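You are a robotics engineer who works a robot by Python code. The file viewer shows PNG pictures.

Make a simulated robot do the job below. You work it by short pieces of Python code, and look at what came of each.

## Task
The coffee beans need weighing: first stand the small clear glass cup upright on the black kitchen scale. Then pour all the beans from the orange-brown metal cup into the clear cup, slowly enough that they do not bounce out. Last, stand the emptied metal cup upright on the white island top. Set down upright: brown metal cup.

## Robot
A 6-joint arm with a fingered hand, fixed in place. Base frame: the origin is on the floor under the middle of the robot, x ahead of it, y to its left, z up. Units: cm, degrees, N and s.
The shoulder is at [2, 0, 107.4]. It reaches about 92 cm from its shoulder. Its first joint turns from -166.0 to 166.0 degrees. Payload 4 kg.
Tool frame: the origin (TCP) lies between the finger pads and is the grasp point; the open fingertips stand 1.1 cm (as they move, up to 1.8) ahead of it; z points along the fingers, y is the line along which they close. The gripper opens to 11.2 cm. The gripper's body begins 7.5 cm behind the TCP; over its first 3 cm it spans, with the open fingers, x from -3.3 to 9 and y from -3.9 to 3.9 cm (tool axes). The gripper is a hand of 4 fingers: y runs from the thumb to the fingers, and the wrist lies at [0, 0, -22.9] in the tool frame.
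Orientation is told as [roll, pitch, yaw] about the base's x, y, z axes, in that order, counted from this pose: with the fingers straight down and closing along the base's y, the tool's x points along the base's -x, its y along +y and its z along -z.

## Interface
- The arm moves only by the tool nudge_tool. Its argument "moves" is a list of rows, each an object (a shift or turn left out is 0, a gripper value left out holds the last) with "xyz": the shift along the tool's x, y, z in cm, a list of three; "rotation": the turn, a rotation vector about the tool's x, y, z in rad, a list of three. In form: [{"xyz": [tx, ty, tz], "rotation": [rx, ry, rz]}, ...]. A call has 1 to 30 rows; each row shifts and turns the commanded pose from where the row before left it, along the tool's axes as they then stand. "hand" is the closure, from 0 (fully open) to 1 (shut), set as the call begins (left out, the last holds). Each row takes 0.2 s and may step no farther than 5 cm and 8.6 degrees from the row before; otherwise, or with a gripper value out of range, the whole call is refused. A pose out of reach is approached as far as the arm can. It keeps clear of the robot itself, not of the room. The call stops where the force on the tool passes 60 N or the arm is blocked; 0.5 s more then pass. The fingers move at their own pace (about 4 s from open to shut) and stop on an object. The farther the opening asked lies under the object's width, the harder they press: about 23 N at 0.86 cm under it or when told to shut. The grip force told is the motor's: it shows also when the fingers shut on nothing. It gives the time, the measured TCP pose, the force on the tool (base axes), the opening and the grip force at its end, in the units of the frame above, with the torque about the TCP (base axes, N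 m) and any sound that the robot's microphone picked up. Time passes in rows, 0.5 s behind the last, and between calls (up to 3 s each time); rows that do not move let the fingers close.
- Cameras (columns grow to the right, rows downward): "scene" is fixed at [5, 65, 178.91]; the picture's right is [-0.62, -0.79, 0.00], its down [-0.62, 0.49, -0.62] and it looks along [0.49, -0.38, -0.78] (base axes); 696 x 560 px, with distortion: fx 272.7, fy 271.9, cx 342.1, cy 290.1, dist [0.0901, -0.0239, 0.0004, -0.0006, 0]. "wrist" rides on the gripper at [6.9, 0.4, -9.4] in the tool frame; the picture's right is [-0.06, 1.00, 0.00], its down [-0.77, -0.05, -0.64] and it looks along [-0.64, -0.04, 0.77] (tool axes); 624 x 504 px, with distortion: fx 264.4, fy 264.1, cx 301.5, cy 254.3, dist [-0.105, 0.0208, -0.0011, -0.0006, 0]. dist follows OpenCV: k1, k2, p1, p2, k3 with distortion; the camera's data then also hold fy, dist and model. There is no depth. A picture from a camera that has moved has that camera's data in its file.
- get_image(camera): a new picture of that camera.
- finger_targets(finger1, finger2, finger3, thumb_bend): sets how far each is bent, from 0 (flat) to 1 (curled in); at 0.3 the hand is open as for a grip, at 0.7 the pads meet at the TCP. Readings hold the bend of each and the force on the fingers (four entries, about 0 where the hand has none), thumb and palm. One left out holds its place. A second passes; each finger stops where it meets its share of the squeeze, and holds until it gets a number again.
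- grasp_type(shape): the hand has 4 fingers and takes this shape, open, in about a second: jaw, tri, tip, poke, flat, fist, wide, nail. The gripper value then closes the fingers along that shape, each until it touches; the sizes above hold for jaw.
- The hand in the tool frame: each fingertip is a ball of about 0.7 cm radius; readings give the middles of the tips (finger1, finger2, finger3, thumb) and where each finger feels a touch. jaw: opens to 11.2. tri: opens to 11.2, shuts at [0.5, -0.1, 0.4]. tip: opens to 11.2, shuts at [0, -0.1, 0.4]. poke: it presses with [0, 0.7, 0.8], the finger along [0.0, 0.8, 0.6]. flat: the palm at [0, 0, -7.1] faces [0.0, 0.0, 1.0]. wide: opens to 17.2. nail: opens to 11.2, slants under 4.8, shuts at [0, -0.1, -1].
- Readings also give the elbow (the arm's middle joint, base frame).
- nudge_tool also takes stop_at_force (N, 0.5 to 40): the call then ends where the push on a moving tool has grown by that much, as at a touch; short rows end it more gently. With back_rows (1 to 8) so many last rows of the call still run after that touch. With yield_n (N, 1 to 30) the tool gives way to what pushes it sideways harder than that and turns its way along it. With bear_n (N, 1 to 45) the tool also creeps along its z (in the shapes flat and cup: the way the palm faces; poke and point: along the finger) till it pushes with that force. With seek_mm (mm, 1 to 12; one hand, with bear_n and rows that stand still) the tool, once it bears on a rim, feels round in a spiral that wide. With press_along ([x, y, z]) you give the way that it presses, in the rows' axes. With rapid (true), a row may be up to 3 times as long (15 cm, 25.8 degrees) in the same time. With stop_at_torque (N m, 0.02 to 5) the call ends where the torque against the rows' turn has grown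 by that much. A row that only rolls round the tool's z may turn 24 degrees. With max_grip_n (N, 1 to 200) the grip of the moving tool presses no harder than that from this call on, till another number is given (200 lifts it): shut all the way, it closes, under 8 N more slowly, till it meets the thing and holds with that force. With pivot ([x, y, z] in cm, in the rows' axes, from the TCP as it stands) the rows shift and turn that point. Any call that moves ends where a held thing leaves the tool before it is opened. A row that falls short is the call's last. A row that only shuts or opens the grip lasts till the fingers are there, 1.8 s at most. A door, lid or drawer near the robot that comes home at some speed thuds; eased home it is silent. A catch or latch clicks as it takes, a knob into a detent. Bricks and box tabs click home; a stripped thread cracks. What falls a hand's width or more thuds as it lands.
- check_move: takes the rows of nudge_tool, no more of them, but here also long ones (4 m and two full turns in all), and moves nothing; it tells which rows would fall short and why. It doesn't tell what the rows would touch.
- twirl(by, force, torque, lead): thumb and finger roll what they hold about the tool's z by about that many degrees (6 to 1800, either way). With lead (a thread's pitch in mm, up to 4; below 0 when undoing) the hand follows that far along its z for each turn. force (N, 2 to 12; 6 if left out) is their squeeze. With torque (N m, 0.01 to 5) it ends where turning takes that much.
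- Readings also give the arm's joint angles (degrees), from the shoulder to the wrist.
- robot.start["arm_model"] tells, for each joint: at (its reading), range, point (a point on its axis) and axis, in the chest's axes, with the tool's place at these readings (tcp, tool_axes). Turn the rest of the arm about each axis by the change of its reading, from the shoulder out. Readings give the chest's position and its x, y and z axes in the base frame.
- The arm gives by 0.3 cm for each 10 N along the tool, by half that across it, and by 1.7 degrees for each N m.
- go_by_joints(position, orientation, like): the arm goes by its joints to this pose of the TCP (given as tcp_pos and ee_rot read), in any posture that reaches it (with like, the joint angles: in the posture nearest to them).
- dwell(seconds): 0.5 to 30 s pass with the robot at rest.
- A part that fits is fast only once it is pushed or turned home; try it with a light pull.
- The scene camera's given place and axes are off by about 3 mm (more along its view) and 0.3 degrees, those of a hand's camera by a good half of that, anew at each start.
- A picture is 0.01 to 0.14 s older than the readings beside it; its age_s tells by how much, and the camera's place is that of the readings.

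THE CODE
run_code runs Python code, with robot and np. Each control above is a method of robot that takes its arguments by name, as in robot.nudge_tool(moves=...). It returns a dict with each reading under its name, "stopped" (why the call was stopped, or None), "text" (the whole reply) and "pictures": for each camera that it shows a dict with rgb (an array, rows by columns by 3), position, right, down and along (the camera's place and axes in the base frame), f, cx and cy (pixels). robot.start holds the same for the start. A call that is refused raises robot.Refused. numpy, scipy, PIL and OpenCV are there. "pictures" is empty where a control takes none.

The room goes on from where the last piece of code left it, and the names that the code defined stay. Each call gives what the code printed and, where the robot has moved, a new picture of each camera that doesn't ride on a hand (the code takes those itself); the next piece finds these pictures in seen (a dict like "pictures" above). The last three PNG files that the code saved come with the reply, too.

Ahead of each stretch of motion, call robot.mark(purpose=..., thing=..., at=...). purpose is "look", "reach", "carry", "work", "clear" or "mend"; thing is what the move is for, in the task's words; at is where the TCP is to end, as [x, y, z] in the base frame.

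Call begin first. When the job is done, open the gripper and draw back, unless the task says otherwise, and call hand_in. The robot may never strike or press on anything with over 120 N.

Request:
begin()

```text
The code runs in /workdir/runs/start0.
time: 0.0
tcp_pos: [26.85, 18.66, 139.29]
ee_rot: [0.0, -0.3, -0.1]
contact_force: [0.2, 0.1, -0.2]
moment: [0.01, 0.03, 0.01]
width: 11.2
grasp_force: 0.0
shape: jaw
bend: [0.3, 0.3, 0.3, 0.3]
finger forces: [0.1, 0.1, 0.0, 0.1, 0.0, 0.0]
fingertips: [[1.88, 6.24, 0.48], [0.07, 6.23, 0.49], [-1.89, 6.16, 0.46], [-0.11, -6.41, 0.27]]
joint angles: [-36.8, 2.3, 0.0, 62.8, -0.2, 114.8, -53.0]
elbow: [6.37, 3.16, 146.18]
chest position: [0.03, -0.08, 107.44]
chest axes: [[1.0, -0.0002, 0.0], [0.0002, 1.0, 0.0], [0.0, 0.0, 1.0]]
at 0 s; pictures: scene
```

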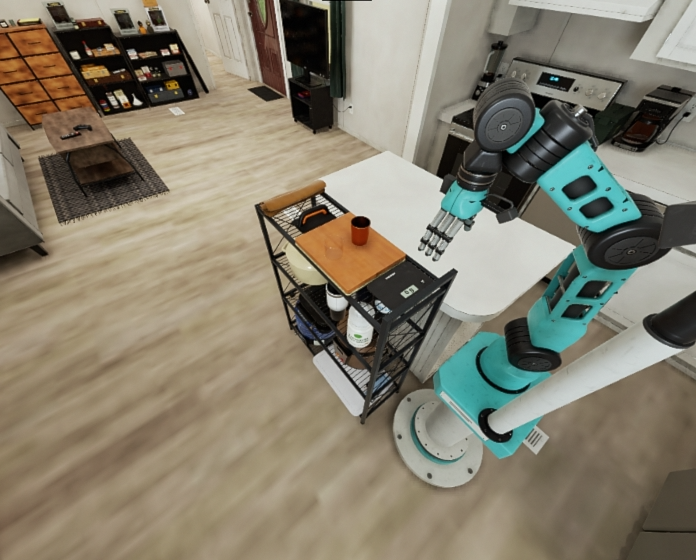

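```python
from PIL import Image
import cv2
print({k:v for k,v in robot.start.items() if k not in('pictures','text')})
s=robot.get_image(camera='scene'); w=robot.get_image(camera='wrist')
print(s.keys())
S=s['pictures']['scene']; W=w['pictures']['wrist']
print({k:v for k,v in S.items() if k!='rgb'});print({k:v for k,v in W.items() if k!='rgb'})
Image.fromarray(S['rgb']).crop((240,140,500,400)).resize((1040,1040),Image.LANCZOS).save('a.png')
Image.fromarray(W['rgb']).resize((1248,1008),Image.LANCZOS).save('b.png')
```

```text
{'stopped': None, 'time': 0.0, 'tcp_pos': [26.85, 18.66, 139.29], 'ee_rot': [0.0, -0.3, -0.1], 'contact_force': [0.2, 0.1, -0.2], 'moment': [0.01, 0.03, 0.01], 'width': 11.2, 'grasp_force': 0.0, 'shape': 'jaw', 'bend': [0.3, 0.3, 0.3, 0.3], 'finger forces': [0.1, 0.1, 0.0, 0.1, 0.0, 0.0], 'fingertips': [[1.88, 6.24, 0.48], [0.07, 6.23, 0.49], [-1.89, 6.16, 0.46], [-0.11, -6.41, 0.27]], 'joint angles': [-36.8, 2.3, 0.0, 62.8, -0.2, 114.8, -53.0], 'elbow': [6.37, 3.16, 146.18], 'chest position': [0.03, -0.08, 107.44], 'chest axes': [[1.0, -0.0002, 0.0], [0.0002, 1.0, 0.0], [0.0, 0.0, 1.0]], 'arm_model': {'at': [-36.82, 2.28, 0.0, 62.79, -0.2, 114.8, -52.96], 'range': [[-164.0, 164.0], [-84.0, 118.0], [0.0, 0.0], [2.0, 147.0], [-84.0, 84.0], [-115.0, 115.0], [-172.0, 172.0]], 'point': [[2.0, 0.0, -16.47], [2.0, 0.0, 0.0], [2.37, 0.28, 11.64], [6.22, 3.16, 38.67], [21.21, 14.38, 51.49], [26.83, 18.62, 54.76], [26.85, 18.63, 47.76]], 'axis': [[0.0, 0.0, -1.0], [-0.5993, 0.8005, 0.0], [0.0, 0.0, 0.0], [-0.5993, 0.8005, 0.0], [0.3374, 0.2526, -0.9068], [-0.6018, 0.7986, -0.0015], [0.0028, 0.0003, -1.0]], 'slides': [False, False, False, False, False, False, False], 'tcp': [26.9, 18.63, 31.89], 'tool_axes': [[-1.0, 0.0008, -0.0028], [0.0008, 1.0, 0.0003], [0.0028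, 0.0003, -1.0]]}}
dict_keys(['stopped', 'text', 'taken', 'pictures'])
{'position': array([  5.  ,  65.  , 178.91]), 'right': array([-0.619 , -0.7854,  0.    ]), 'down': array([-0.6156,  0.4852, -0.621 ]), 'along': array([ 0.4878, -0.3844, -0.7838]), 'f': 272.7, 'cx': 342.1, 'cy': 290.1, 'fy': 271.9, 'dist': array([ 0.0901, -0.0239,  0.0004, -0.0006,  0.    ]), 'model': 'radial', 'age_s': 0.054}
{'position': array([ 19.78,  19.15, 148.75]), 'right': array([6.510e-02, 9.979e-01, 5.000e-04]), 'down': array([ 0.7638, -0.0501,  0.6435]), 'along': array([ 0.6422, -0.0415, -0.7654]), 'f': 264.4, 'cx': 301.5, 'cy': 254.3, 'fy': 264.1, 'dist': array([-0.105 ,  0.0208, -0.0011, -0.0006,  0.    ]), 'model': 'radial', 'age_s': 0.043}
at 0 s; pictures: a.png, b.png
```

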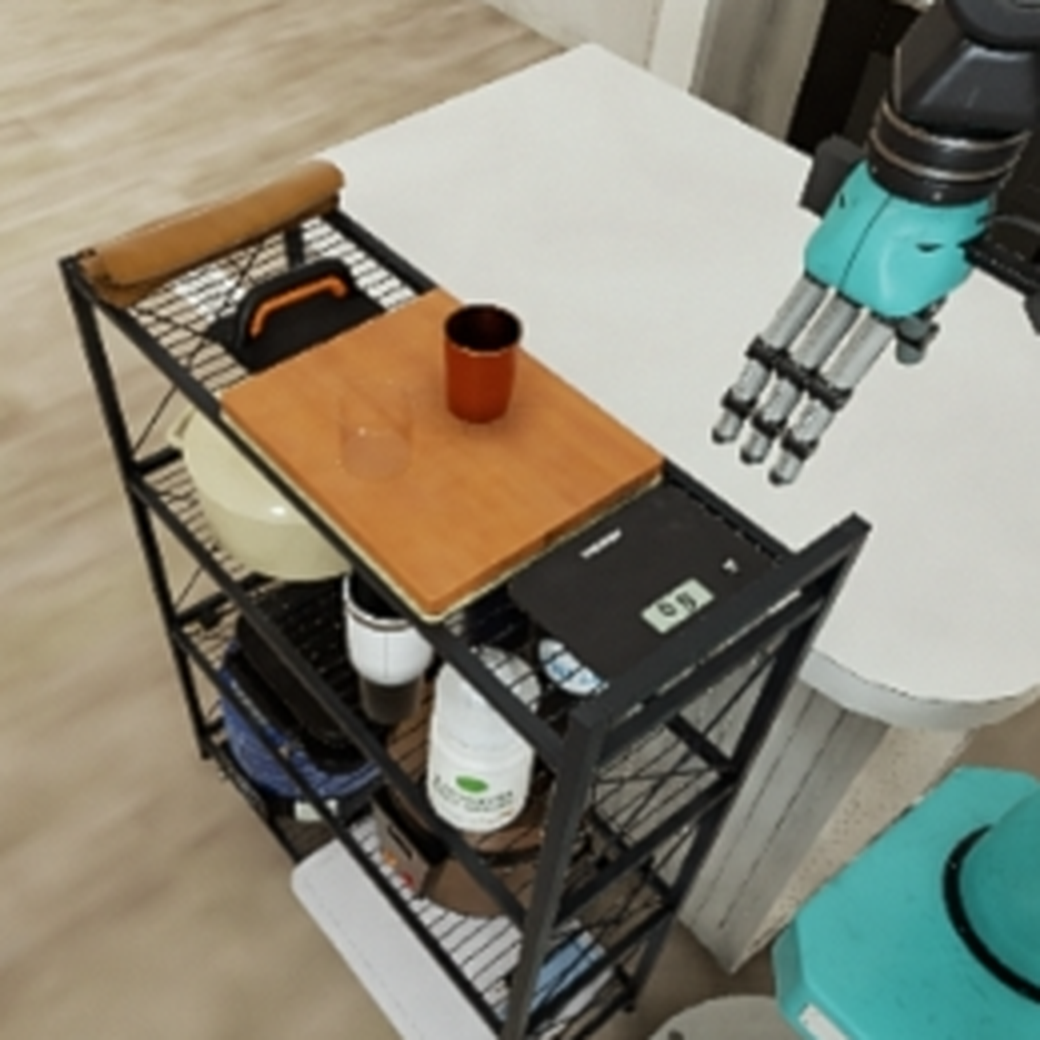

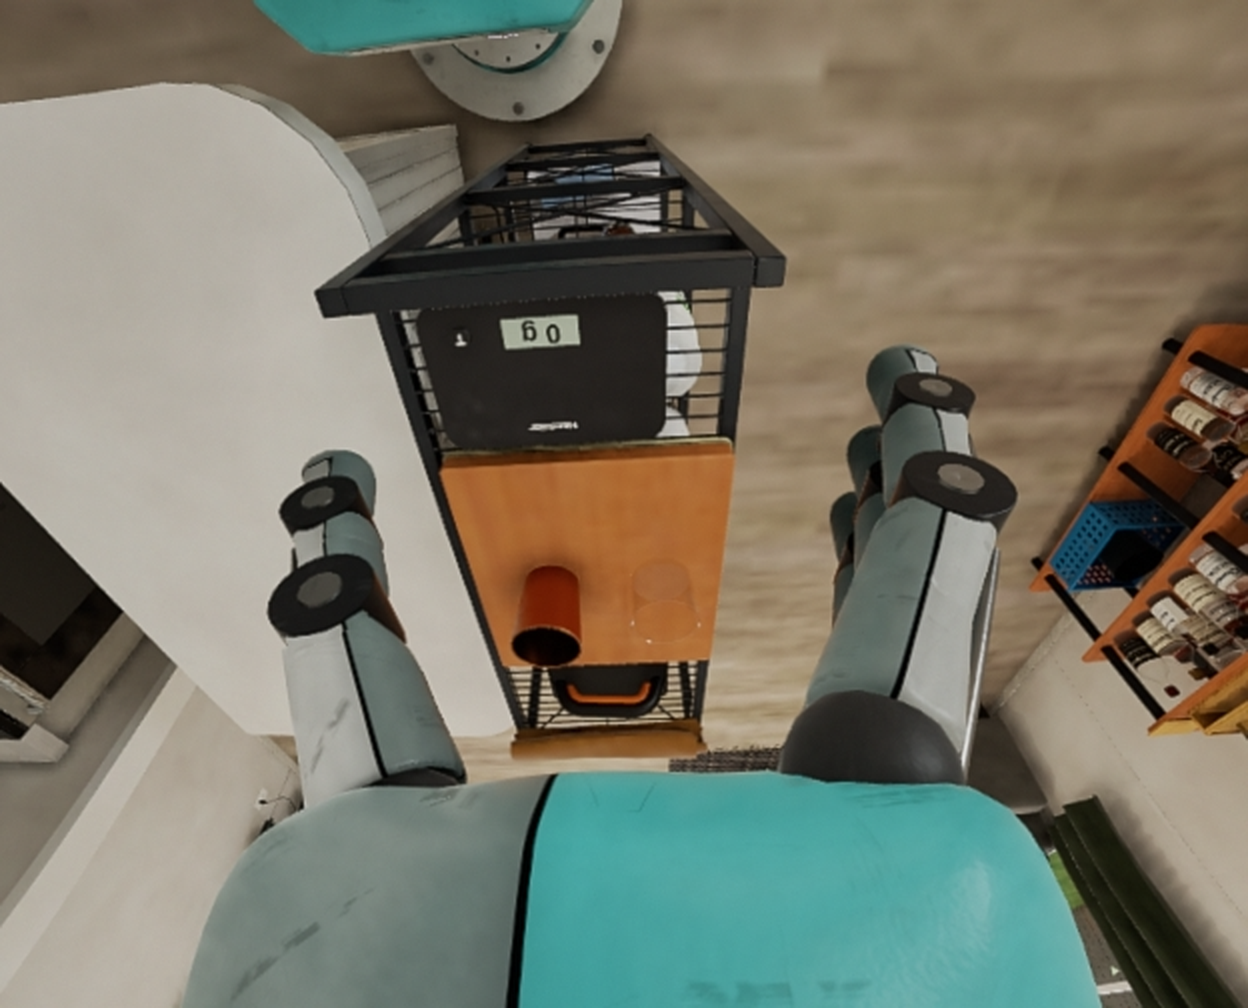

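```python
from scipy.spatial.transform import Rotation as Ro
def K(c): return np.array([[c['f'],0,c['cx']],[0,c.get('fy',c['f']),c['cy']],[0,0,1.]])
def Rc(c): return np.array([c['right'],c['down'],c['along']],float)
def ray(c,u,v):
    p=cv2.undistortPointsIter(np.array([[[u,v]]],float),K(c),np.array(c['dist'],float),None,None,(3,100,1e-9))[0,0]
    d=Rc(c).T@np.array([p[0],p[1],1.]); return np.array(c['position'],float),d/np.linalg.norm(d)
def onz(c,u,v,z):
    o,d=ray(c,u,v); return o+d*(z-o[2])/d[2]
def proj(c,P):
    P=np.atleast_2d(np.array(P,float)); q=(P-c['position'])@Rc(c).T
    return cv2.projectPoints(q,np.zeros(3),np.zeros(3),K(c),np.array(c['dist'],float))[0][:,0]
def tri(*obs):
    A=np.zeros((3,3));b=np.zeros(3);rs=[]
    for c,u,v in obs:
        o,d=ray(c,u,v);M=np.eye(3)-np.outer(d,d);A+=M;b+=M@o;rs.append((o,M))
    p=np.linalg.solve(A,b); return p.round(2),[round(float(np.linalg.norm(M@(p-o))),2) for o,M in rs]
from PIL import ImageDraw
def zoom(c,box,sc,name,pts=None,lines=None,gain=None,grid=True):
    a=c['rgb'][box[1]:box[3],box[0]:box[2]].astype(float)
    if gain=='auto':
        lo=np.percentile(a,1,axis=(0,1));hi=np.percentile(a,99,axis=(0,1)); a=(a-lo)/(hi-lo)*255
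    elif gain: a=255*(a/255)**gain
    im=Image.fromarray(a.clip(0,255).astype('uint8')).resize(((box[2]-box[0])*sc,(box[3]-box[1])*sc),Image.BICUBIC)
    d=ImageDraw.Draw(im)
    f=lambda u,v:((u-box[0]+.5)*sc,(v-box[1]+.5)*sc)
    st=10 if sc>=6 else 20 if sc>=3 else 50
    if grid:
      for u in range((box[0]//st+1)*st,box[2],st):
        x,_=f(u,0); d.line([(x,0),(x,8)],fill='cyan'); d.text((x+2,8),str(u),fill='cyan')
      for v in range((box[1]//st+1)*st,box[3],st):
        _,y=f(0,v); d.line([(0,y),(8,y)],fill='cyan'); d.text((10,y-5),str(v),fill='cyan')
    if pts is not None:
        for u,v in proj(c,pts):
            x,y=f(u,v); d.ellipse([x-1.5,y-1.5,x+1.5,y+1.5],fill='lime')
    if lines is not None:
        for L in lines: d.line([f(*p) for p in proj(c,L)],fill='lime')
    im.save(name)
def avg(cam,n=6):
    ps=[robot.get_image(camera=cam)['pictures'][cam] for _ in range(n)]
    c=dict(ps[-1]); c['rgb']=np.mean([p['rgb'] for p in ps],axis=0); return c
S0=avg('scene');W0=avg('wrist')
print(np.abs(S0['rgb']-S['rgb']).mean())
zoom(S0,(300,200,400,280),12,'a.png')
zoom(W0,(240,260,370,350),9,'b.png')
zoom(W0,(140,100,410,250),4,'c.png',gain=.6)
```

```text
0.6566749053548621
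at 0 s; pictures: a.png, b.png, c.png
```

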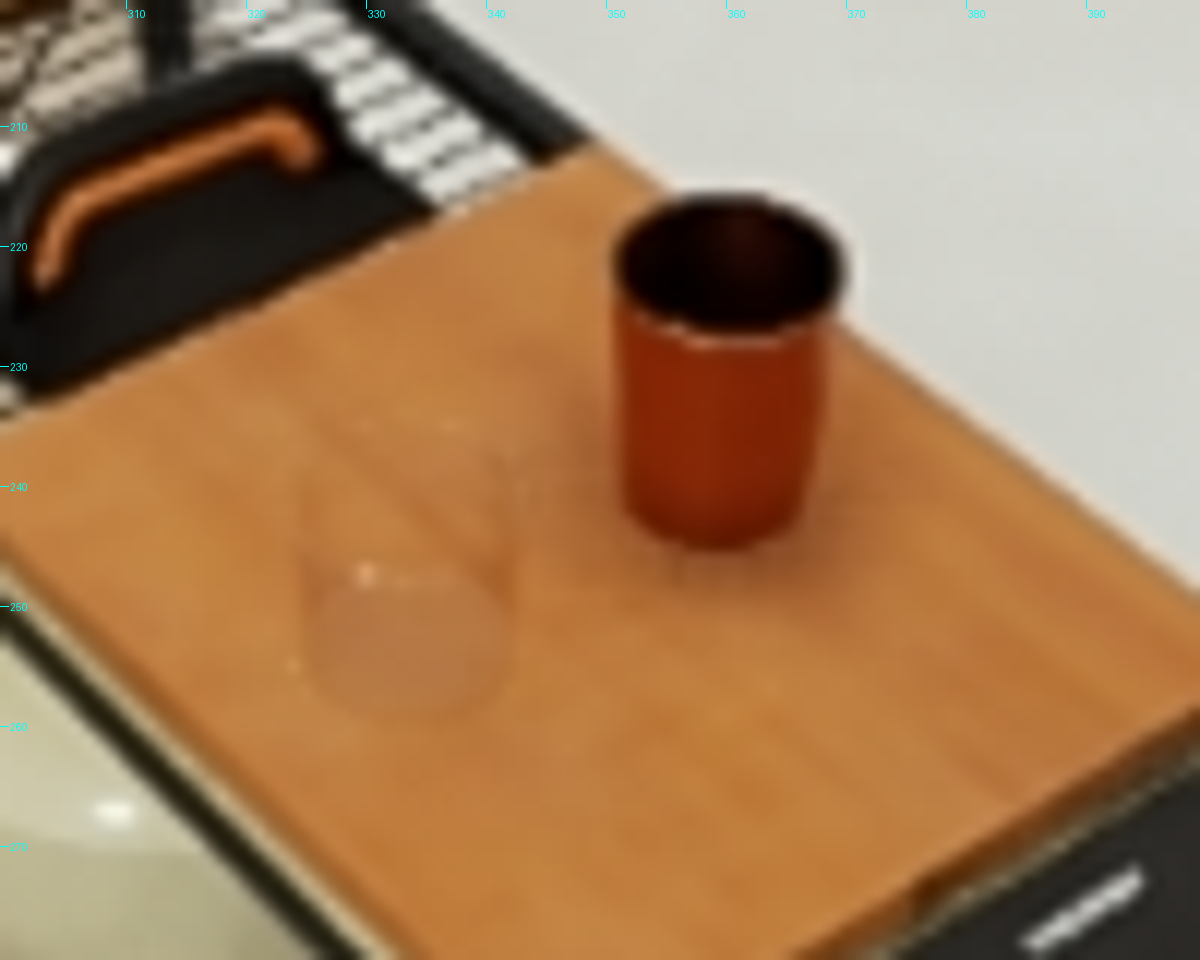

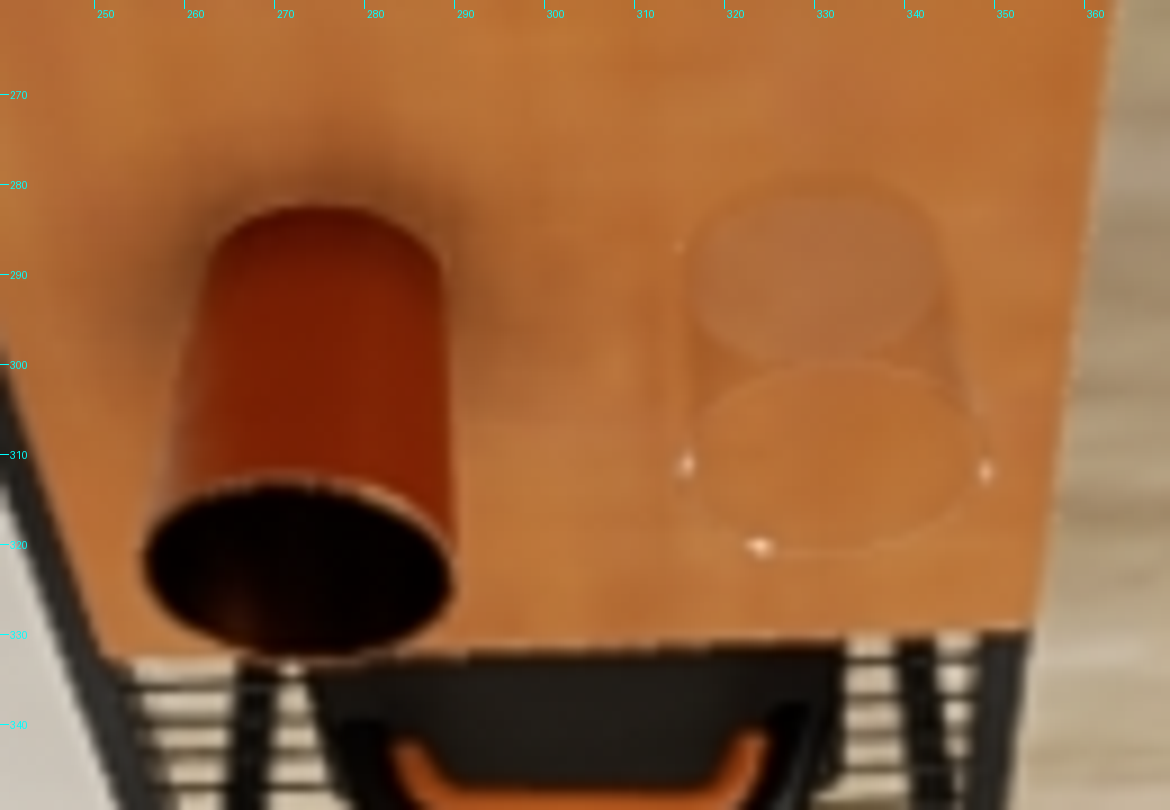

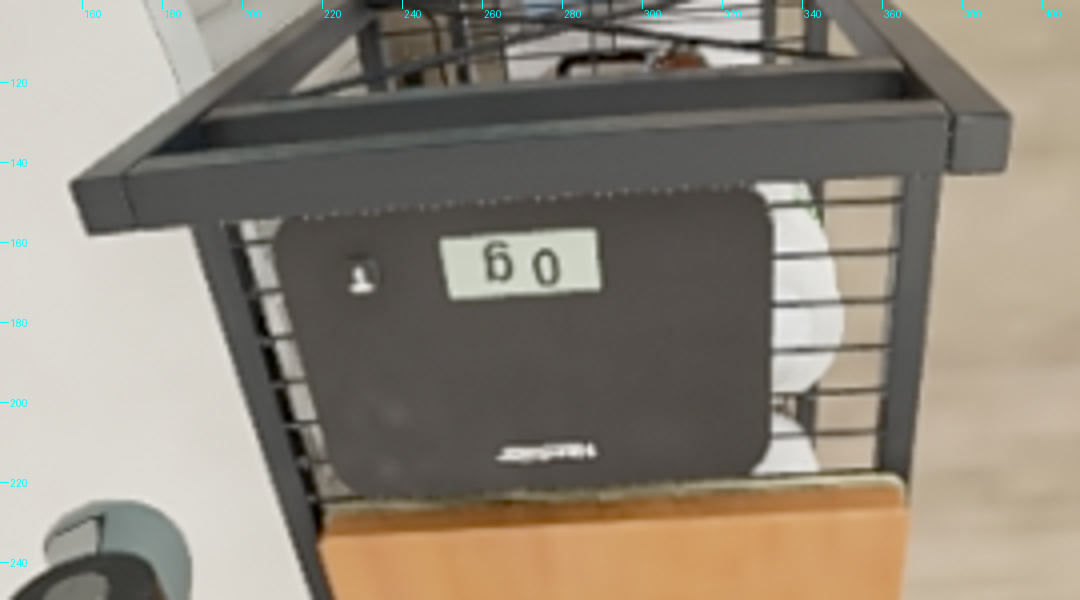

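```python
zoom(S0,(335,235,470,345),8,'a.png',gain=.6)
zoom(S0,(240,140,600,340),3,'b.png')
zoom(S0,(315,225,355,268),24,'c.png',gain='auto')
```

```text
at 0 s; pictures: a.png, b.png, c.png
```

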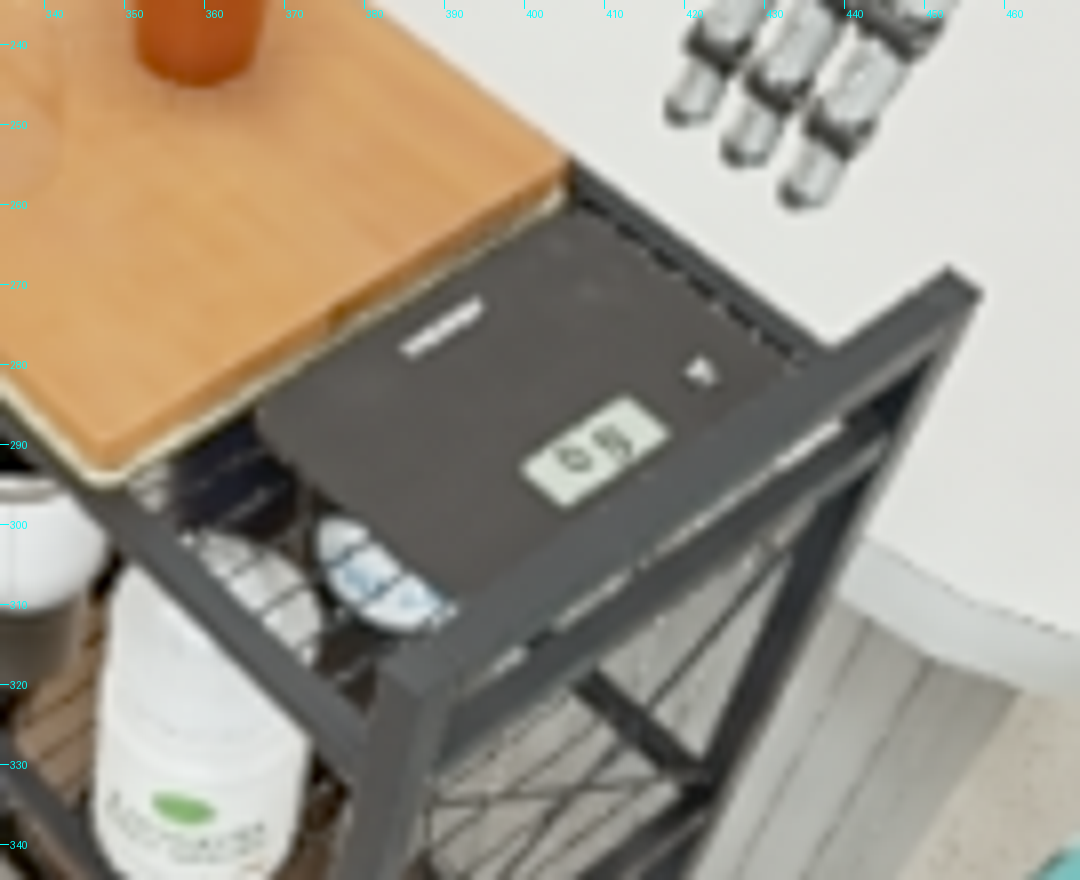

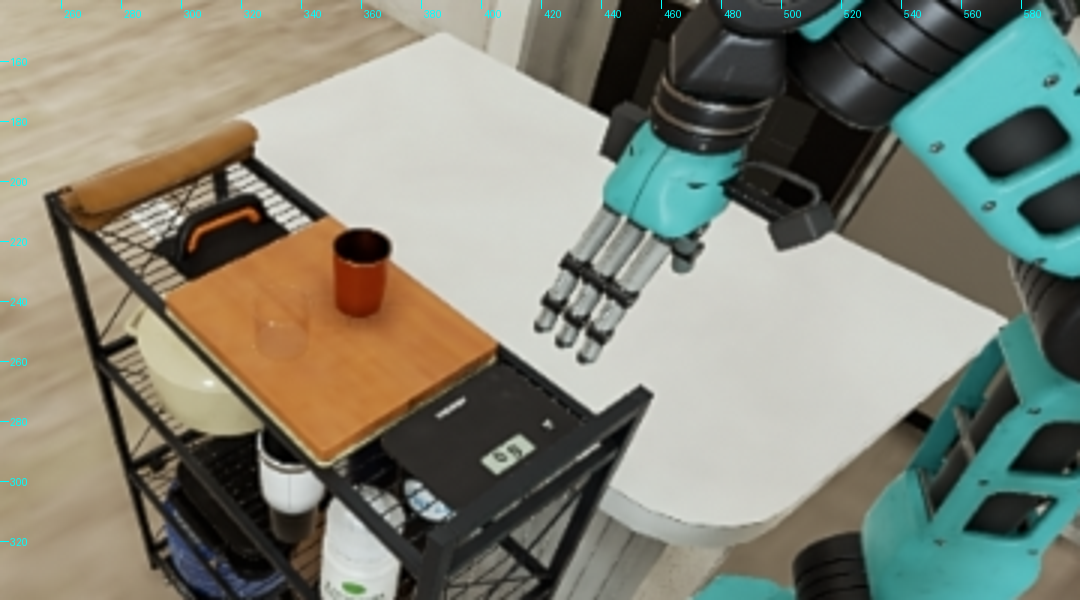

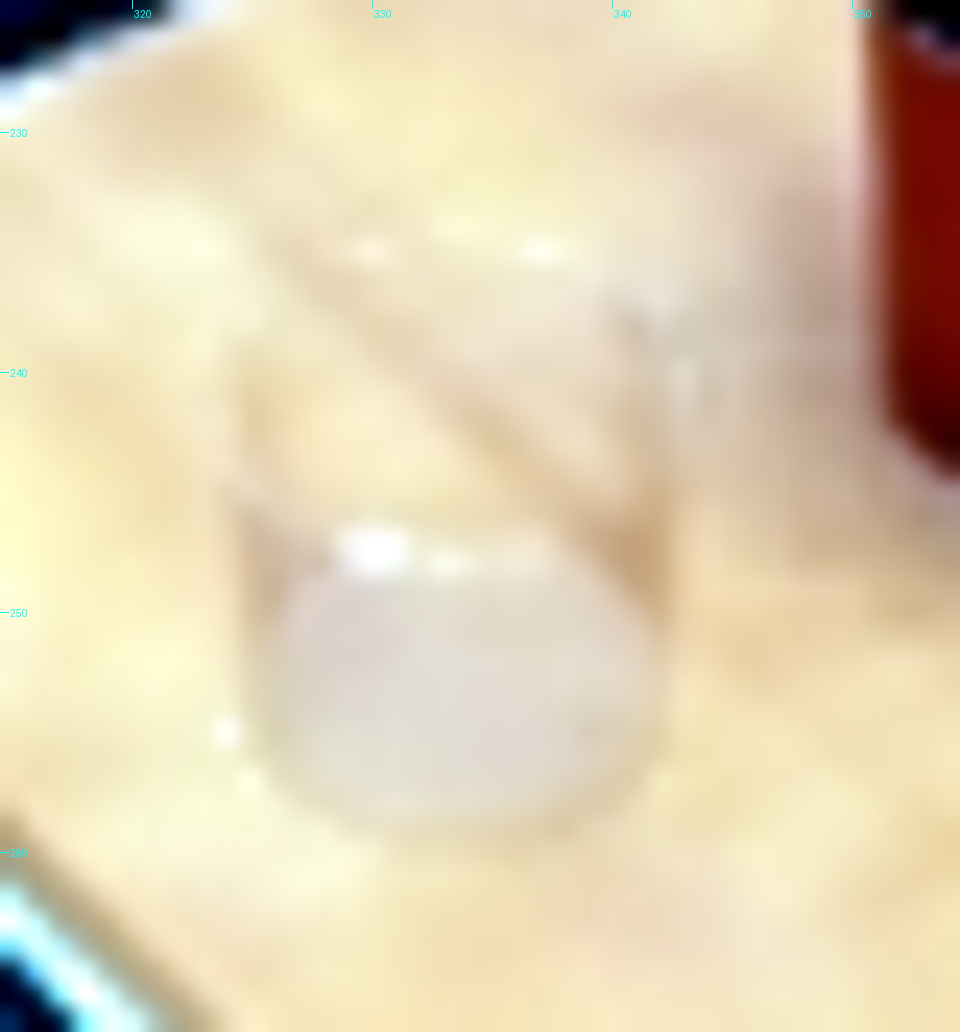

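```python
def zs(x,y,b,sc): return (b[0]+x/sc-.5,b[1]+y/sc-.5)
sa=lambda x,y:(S0,)+zs(x,y,(335,235),8)
sb=lambda x,y:(S0,)+zs(x,y,(300,200),12)
wc=lambda x,y:(W0,)+zs(x,y,(140,100),4)
wb=lambda x,y:(W0,)+zs(x,y,(240,260),9)
print('disp',tri(sa(519,467),wc(602,290)),tri(sa(566,508),wc(597,227)),tri(sa(671,435),wc(440,238)),tri(sa(627,395),wc(450,300)))
print('logo',tri(sa(442,328),wc(548,452)),'button',tri(sa(701,372),wc(361,277)))
print('board near',tri(sa(102,447),wc(906,507)),tri(sa(570,159),wc(320,540)))
print('board far',tri(sb(595,140),wb(102,660)),tri((S0,294.7,238.7),wb(1032,628)))
print('rail',tri(sa(948,265),wc(88,236)),tri(sa(984,292),wc(72,182)),tri(sa(420,697),wc(1010,114)),tri(sa(385,660),wc(1005,172)))
print('metal rim',tri(sb(730,267),wb(297,568)))
print('glass rim',tri((S0,333.3,241.1),wb(836,460)),'glass bottom',tri((S0,333.7,252.8),wb(815,275)))
print('island far corner',tri((S0,387,150.5),(W0,125,367)))
```

```text
disp (array([ 36.57,  16.23, 108.05]), [0.0, 0.0]) (array([ 33.95,  16.27, 108.06]), [0.03, 0.03]) (array([ 33.94,  10.1 , 108.03]), [0.03, 0.03]) (array([ 36.42,  10.1 , 108.28]), [0.03, 0.03])
logo (array([ 44.16,  13.08, 107.7 ]), [0.02, 0.02]) button (array([ 35.31,   6.68, 108.18]), [0.07, 0.07])
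board near (array([ 47.62,  29.24, 108.53]), [0.03, 0.03]) (array([ 47.57,   1.87, 108.55]), [0.05, 0.05])
board far (array([ 81.  ,   1.32, 108.11]), [0.03, 0.03]) (array([ 79.82,  29.19, 108.82]), [0.13, 0.13])
rail (array([ 30.82,  -0.82, 113.62]), [0.02, 0.02]) (array([ 28.96,  -0.63, 113.71]), [0.0, 0.0]) (array([ 29.07,  30.1 , 113.6 ]), [0.01, 0.01]) (array([ 30.85,  30.1 , 113.8 ]), [0.01, 0.01])
metal rim (array([ 63.71,  10.45, 117.37]), [0.07, 0.07])
glass rim (array([ 63.67,  22.64, 115.02]), [0.08, 0.08]) glass bottom (array([ 63.69,  22.61, 109.37]), [0.11, 0.11])
island far corner (array([133.81, -74.47,  91.78]), [0.08, 0.08])
at 0 s; pictures: none, as the robot has not moved
```

```python
def circ(c,r,n=40): 
    t=np.linspace(0,2*np.pi,n); return np.c_[c[0]+r*np.cos(t),c[1]+r*np.sin(t),np.full(n,c[2])]
for nm,pts,z in [('mrim',[wb(141,565),wb(457,578),wb(297,474),wb(297,662)],117.4),('mbot',[wb(208,272),wb(443,272),wb(325,205)],108.5),
  ('grim',[wb(684,463),wb(990,470),wb(836,365),wb(836,555)],115.0),('gbot',[wb(684,275),wb(945,262),wb(815,175)],108.5),
  ('scale',[wc(275,230),wc(770,200),wc(772,450),wc(330,470),wc(520,200),wc(520,490)],108.0)]:
    print(nm,[onz(*p,z).round(2) for p in pts])
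print('island')
for u,v in [(0,51),(80,41),(120,50),(160,76),(183,115),(200,200),(255,365),(125,367),(0,240)]: print(onz(W0,u,v,91.8).round(1))
for u,v in [(387,150.5),(323,180),(575,246),(500,307),(480,314),(445,303)]: print(onz(S0,u,v,91.8).round(1))
L=[circ((63.7,10.45,117.4),3.45),circ((63.7,10.45,108.5),2.9),circ((63.68,22.63,115.0),3.45),circ((63.68,22.63,108.5),3.2)]
P=np.vstack(L)
zoom(S0,(300,200,400,280),12,'a.png',pts=P)
zoom(W0,(240,260,370,350),9,'b.png',pts=P)
```

```text
mrim [array([ 63.26,   7.03, 117.4 ]), array([ 64.15,  14.02, 117.4 ]), array([ 60.18,  10.97, 117.4 ]), array([ 67.27,   9.97, 117.4 ])]
mbot [array([ 63.39,   7.55, 108.5 ]), array([ 63.76,  13.42, 108.5 ]), array([ 61.17,  10.79, 108.5 ])]
grim [array([ 63.44,  19.2 , 115.  ]), array([ 64.23,  26.2 , 115.  ]), array([ 60.23,  22.61, 115.  ]), array([ 67.24,  22.71, 115.  ])]
gbot [array([ 64.27,  19.43, 108.5 ]), array([ 64.25,  25.95, 108.5 ]), array([ 60.92,  22.68, 108.5 ])]
scale [array([ 33.11,   3.65, 108.  ]), array([ 33.36,  22.96, 108.  ]), array([ 44.5 ,  23.09, 108.  ]), array([ 44.18,   3.1 , 108.  ]), array([ 32.74,  13.42, 108.  ]), array([ 45.87,  11.6 , 108.  ])]
island
[ 14.8 -36.5  91.8]
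[ 14.9 -20.5  91.8]
[ 17.1 -13.6  91.8]
[22.1 -7.6 91.8]
[29.4 -5.4 91.8]
[48.7 -7.5 91.8]
[131.3  -9.1  91.8]
[133.9 -74.6  91.8]
[ 56.1 -74.6  91.8]
[133.7 -74.3  91.8]
[131.2 -20.2  91.8]
[ 15.  -74.2  91.8]
[ 15.7 -19.7  91.8]
[ 18.3 -11.1  91.8]
[29.4 -5.2 91.8]
at 0 s; pictures: a.png, b.png
```

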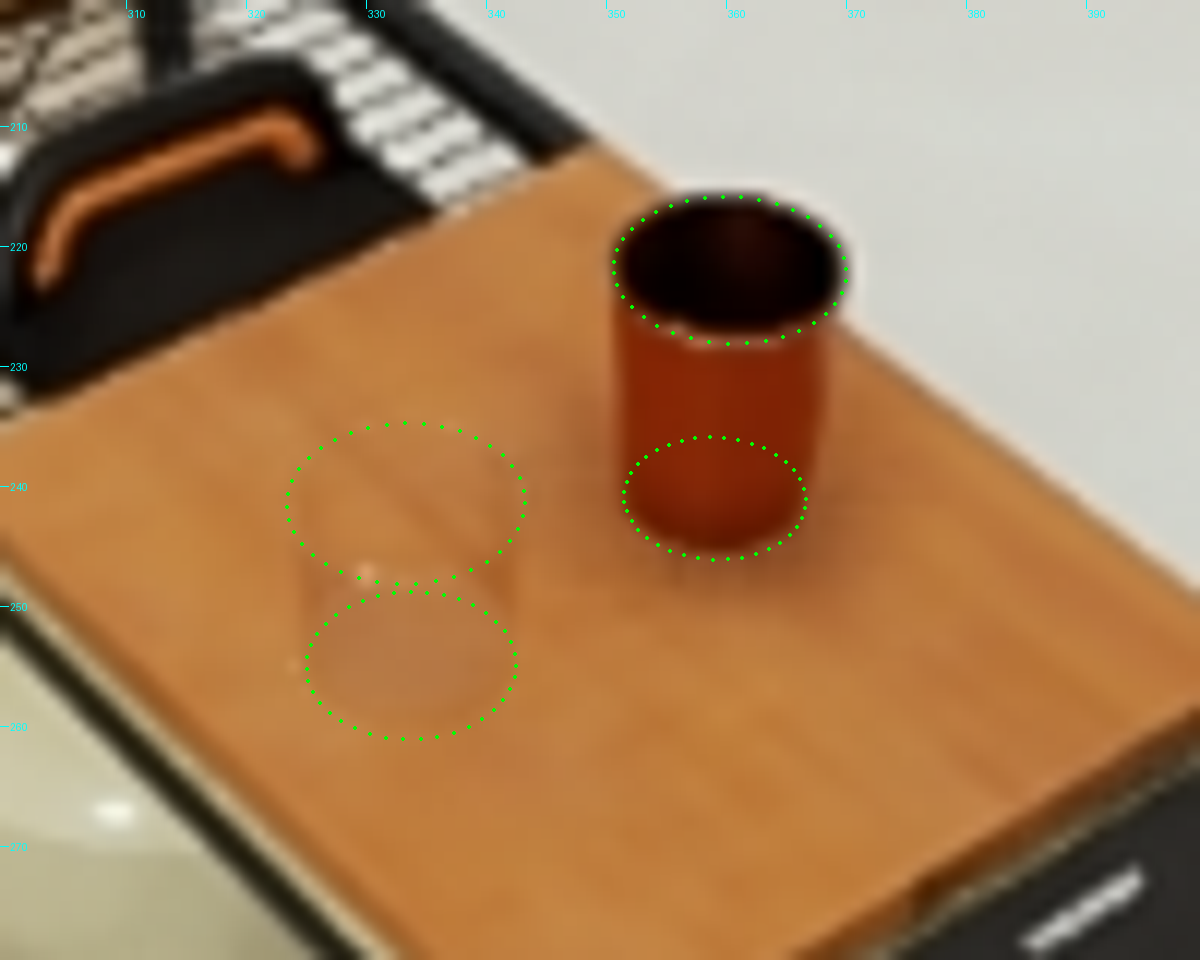

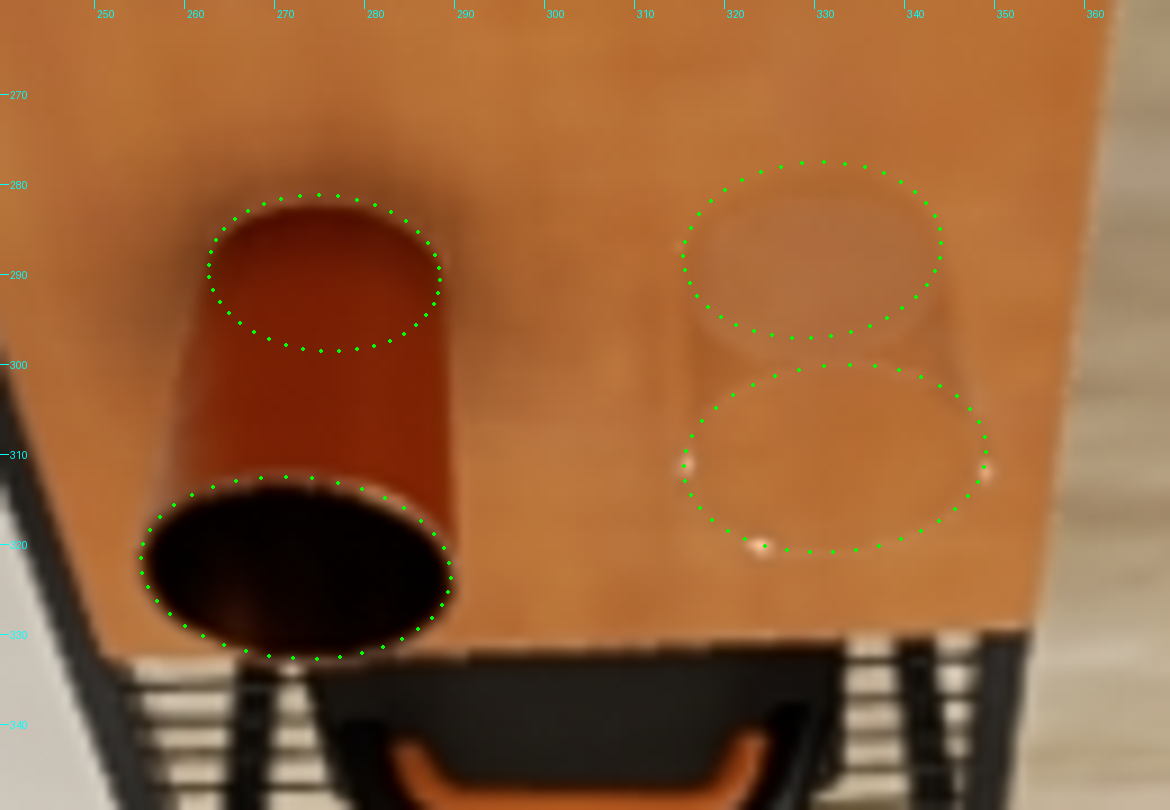

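```python
from scipy.optimize import least_squares
from scipy.spatial.transform import Slerp
AM=robot.start['arm_model']; CH=np.array([0,0,107.42]); R0=np.diag([-1.,1,-1])
q0=np.array(AM['at']); RNG=np.array(AM['range']); IDX=[0,1,3,4,5,6]
def fk(q,full=False):
    R=np.eye(3);t=np.zeros(3);pts=[]
    for i in range(7):
        p=np.array(AM['point'][i]);a=np.array(AM['axis'][i]); pts.append(R@p+t+CH)
        if i==2: continue
        Ri=Ro.from_rotvec(a/np.linalg.norm(a)*np.radians(q[i]-q0[i])).as_matrix()
        t=R@(p-Ri@p)+t; R=R@Ri
    P=R@np.array(AM['tcp'])+t+CH; RR=R@Ro.from_matrix(np.array(AM['tool_axes']).T).as_matrix()
    return (P,RR,np.array(pts)) if full else (P,RR)
def ik(P,R,seed):
    def f(x):
        q=np.zeros(7);q[IDX]=x;p,r=fk(q); return np.r_[p-P,30*Ro.from_matrix(R.T@r).as_rotvec()]
    x0=np.clip(np.array(seed,float)[IDX],RNG[IDX,0]+.01,RNG[IDX,1]-.01)
    s=least_squares(f,x0,bounds=(RNG[IDX,0],RNG[IDX,1]))
    q=np.zeros(7);q[IDX]=s.x; return q,np.linalg.norm(s.fun)
def hand_R(head,down):
    h,d=np.radians([head,down]); z=np.array([np.cos(h)*np.cos(d),np.sin(h)*np.cos(d),-np.sin(d)])
    x=np.array([np.cos(h)*np.sin(d),np.sin(h)*np.sin(d),np.cos(d)]); return np.c_[x,np.cross(z,x),z]
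def poseof(r): return np.array(r['tcp_pos'],float),Ro.from_euler('xyz',r['ee_rot'],degrees=True).as_matrix()@R0
np.set_printoptions(suppress=True,linewidth=150)
sd=[-20,40,0,60,0,50,90]
for nm,P,R in [('glass pre',np.array([63.7,22.6,112.3])-10*hand_R(0,65)[:,2],hand_R(0,65)),('glass',[63.7,22.6,112.3],hand_R(0,65)),('scale',[40.8,13.2,111.8],hand_R(5,65)),('scale up',[40.8,13.2,122],hand_R(5,65)),
   ('metal',[63.7,10.45,113.3],hand_R(35,20)),('metal pre',np.array([63.7,10.45,113.3])-9*hand_R(35,20)[:,2],hand_R(35,20)),('isl',[52,-24,96.6],hand_R(0,20)),('isl',[52,-24,96.6],hand_R(15,20))]:
    q,e=ik(np.array(P,float),R,sd); print(nm,q.round(1),round(e,3),fk(q,True)[2][3:6].round(0).tolist())
def pour_pose(head,down,tilt,lip,alpha,hg=4.0,rr=3.5,dep=.5):
    # hand heading/alpha fixed, roll about tool z until the cup has this tilt
    Rg=hand_R(0,down); a=Rg.T@np.array([0,0,1.]); c0=Rg.T@np.array([-dep,0,hg])
    th,al=np.radians([down,alpha])
    cr=(np.cos(np.radians(tilt))-np.sin(th)*np.sin(al))/(np.cos(th)*np.cos(al)); ro=np.arccos(np.clip(cr,-1,1))
    R=hand_R(head,alpha)@Ro.from_rotvec([0,0,-ro]).as_matrix(); A=R@a
    dn=np.array([0,0,-1.])+A[2]*A; dn/=np.linalg.norm(dn)
    return np.array(lip)-R@c0-rr*dn,R,A,R.T@dn,np.degrees(ro)
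for head in (20,35,50):
  q=sd
  for t in (45,70,90,110,125):
    P,R,A,dn,ro=pour_pose(head,20,t,[42,12,115.5],20); q,e=ik(P,R,q)
    print(head,t,round(ro),P.round(1),q.round(0),round(e,2),'az',round(np.degrees(np.arctan2(A[1],A[0]))),dn.round(2),'cam',(P+R@[6.9,.4,-9.4]).round(1))
```

```text
glass pre [-29.4  31.6   0.   58.7  29.   64.7  90.4] 0.0 [[23.0, 12.0, 139.0], [42.0, 23.0, 142.0], [50.0, 23.0, 142.0]]
glass [-25.9  37.9   0.   64.5  18.1  53.5  99.1] 0.0 [[26.0, 12.0, 136.0], [47.0, 22.0, 135.0], [54.0, 23.0, 133.0]]
scale [-25.4   1.3   0.  122.5  10.   32.1 103.2] 0.0 [[6.0, 2.0, 146.0], [25.0, 11.0, 137.0], [31.0, 12.0, 133.0]]
scale up [-26.4  -3.    0.  107.1  14.4  51.5  98.2] 0.0 [[4.0, 1.0, 146.0], [24.0, 11.0, 145.0], [31.0, 12.0, 143.0]]
metal [  9.3  29.3   0.  108.7 -43.  -15.7  57.4] 0.0 [[24.0, -4.0, 139.0], [41.0, -6.0, 125.0], [46.0, -2.0, 121.0]]
metal pre [ 19.5  20.1   0.  119.7 -51.3 -11.3  50.6] 0.0 [[18.0, -6.0, 143.0], [34.0, -11.0, 128.0], [39.0, -7.0, 124.0]]
isl [ 50.8  49.    0.  128.5 -63.2 -35.3  18.4] 0.0 [[22.0, -25.0, 130.0], [25.0, -28.0, 108.0], [31.0, -24.0, 104.0]]
isl [ 55.1  51.2   0.  118.2 -65.9 -14.5  17.2] 0.0 [[21.0, -27.0, 129.0], [25.0, -33.0, 108.0], [31.0, -30.0, 104.0]]
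20 45 48 [ 45.    7.6 115.1] [  9.   1.   0. 147. -32. -30.  13.] 0.71 az 119 [ 0.05 -0.99  0.14] cam [ 36.6   9.8 122.9]
20 70 75 [ 45.2   8.2 117.3] [  7.  -2.   0. 146. -29. -28. -10.] 0.0 az 125 [ 0.09 -0.97  0.24] cam [ 35.3  11.6 122.5]
20 90 98 [ 45.    9.3 118.8] [  3.  -5.   0. 144. -24. -25. -27.] 0.0 az 131 [ 0.12 -0.93  0.34] cam [ 34.2  12.7 121.5]
20 110 121 [ 44.3  10.7 119.9] [ -2.  -7.   0. 143. -18. -24. -45.] 0.0 az 141 [ 0.18 -0.85  0.49] cam [ 32.9  13.  120.1]
20 125 141 [ 43.5  11.7 120.4] [ -7.  -9.   0. 143. -14. -23. -61.] 0.0 az 154 [ 0.24 -0.71  0.66] cam [ 31.9  12.4 118.8]
35 45 48 [ 46.    8.5 115.1] [ 22.  10.   0. 143. -56. -17. -10.] 0.0 az 134 [ 0.05 -0.99  0.14] cam [ 37.3   8.4 122.9]
35 70 75 [ 46.1   9.2 117.3] [ 20.   6.   0. 140. -53. -15. -30.] 0.0 az 140 [ 0.09 -0.97  0.24] cam [ 35.7   9.9 122.5]
35 90 98 [ 45.6  10.2 118.8] [ 18.   3.   0. 139. -51. -14. -48.] 0.0 az 146 [ 0.12 -0.93  0.34] cam [ 34.3  10.6 121.5]
35 110 121 [ 44.6  11.3 119.9] [ 16.  -0.   0. 140. -48. -13. -69.] 0.0 az 156 [ 0.18 -0.85  0.49] cam [ 33.   10.6 120.1]
35 125 141 [ 43.5  12.1 120.4] [ 14.  -2.   0. 141. -47. -13. -87.] 0.0 az 169 [ 0.24 -0.71  0.66] cam [ 32.2   9.8 118.8]
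50 45 48 [ 46.7   9.7 115.1] [ 25.  17.   0. 133. -65.  -2. -16.] 0.0 az 149 [ 0.05 -0.99  0.14] cam [ 38.4   7.3 122.9]
50 70 75 [ 46.6  10.3 117.3] [ 24.  14.   0. 132. -65.  -1. -38.] 0.0 az 155 [ 0.09 -0.97  0.24] cam [ 36.4   8.4 122.5]
50 90 98 [ 45.9  11.2 118.8] [ 23.  11.   0. 131. -64.  -0. -57.] 0.0 az 161 [ 0.12 -0.93  0.34] cam [ 34.9   8.7 121.5]
50 110 121 [ 44.7  12.  119.9] [ 23.   8.   0. 133. -64.  -0. -79.] 0.0 az 171 [ 0.18 -0.85  0.49] cam [ 33.6   8.3 120.1]
50 125 141 [ 43.4  12.5 120.4] [ 23.   6.   0. 134. -64.   0. -99.] 0.0 az -176 [ 0.24 -0.71  0.66] cam [ 33.1   7.3 118.8]
at 0 s; pictures: none, as the robot has not moved
```

```python
G=np.array([63.7,22.63,112.3]); Rg=hand_R(3,63); Ppre=G-11*Rg[:,2]
qpre,e=ik(Ppre,Rg,sd); print(qpre.round(1),e,Ppre)
for s in np.linspace(0,1,9):
    p,r=fk(q0+(qpre-q0)*s); print(p.round(1),r[:,2].round(2),r[:,0].round(2))
def eul(R): return Ro.from_matrix(R@R0).as_euler('xyz',degrees=True)
print(eul(Rg))
def rows_from(P,R,path):
    out=[]
    for p,r in path:
        out.append({'xyz':(R.T@(p-P)).tolist(),'rotation':Ro.from_matrix(R.T@r).as_rotvec().tolist()}); P,R=p,r
    return out
def show(r):
    print({k:r[k] for k in r if k not in('pictures','text','chest position','chest axes','elbow')})
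```

```text
[-28.7  28.    0.   64.4  23.8  60.8  92.1] 3.7820624663800455e-14 [ 58.71294846  22.3686397  122.10107177]
[ 26.9  18.6 139.3] [ 0.  0. -1.] [-1.  0. -0.]
[ 30.8  20.7 137.4] [ 0.04  0.05 -1.  ] [-0.93  0.38 -0.02]
[ 34.8  22.4 135.5] [ 0.09  0.08 -0.99] [-0.72  0.7  -0.  ]
[ 38.9  23.6 133.4] [ 0.14  0.11 -0.98] [-0.4   0.91  0.04]
[ 43.1  24.3 131.2] [ 0.2   0.12 -0.97] [-0.03  0.99  0.11]
[ 47.2  24.6 129. ] [ 0.26  0.12 -0.96] [0.33 0.92 0.2 ]
[ 51.2  24.3 126.7] [ 0.33  0.1  -0.94] [0.63 0.71 0.3 ]
[ 55.1  23.6 124.4] [ 0.39  0.07 -0.92] [0.83 0.41 0.38]
[ 58.7  22.4 122.1] [ 0.45  0.02 -0.89] [0.89 0.05 0.45]
[   0.   27. -177.]
at 0 s; pictures: none, as the robot has not moved
```

```python
robot.mark(purpose='reach',thing='small clear glass cup',at=G.round(1).tolist())
r=robot.go_by_joints(position=Ppre.tolist(),orientation=eul(Rg).tolist(),like=qpre.tolist()); show(r)
W1=avg('wrist')
Pm=np.vstack(L)
zoom(W1,(0,0,624,504),2,'a.png',pts=Pm)
uv=proj(W1,[G])[0].astype(int); zoom(W1,(uv[0]-70,uv[1]-70,uv[0]+70,uv[1]+70),7,'b.png',pts=Pm)
```

```text
{'stopped': None, 'time': 3.3, 'tcp_pos': [58.9, 22.33, 122.1], 'ee_rot': [0.1, 27.2, -177.0], 'contact_force': [-0.6, 0.1, -0.1], 'moment': [0.01, -0.02, -0.02], 'width': 11.2, 'grasp_force': 0.1, 'shape': 'jaw', 'bend': [0.3, 0.3, 0.3, 0.3], 'finger forces': [0.0, 0.0, 0.1, 0.0, 0.0, 0.1], 'fingertips': [[1.88, 6.24, 0.48], [0.07, 6.23, 0.49], [-1.89, 6.16, 0.46], [-0.11, -6.41, 0.27]], 'joint angles': [-28.8, 27.9, 0.0, 64.5, 24.0, 60.6, 92.1]}
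at 3 s; pictures: scene, a.png, b.png
```

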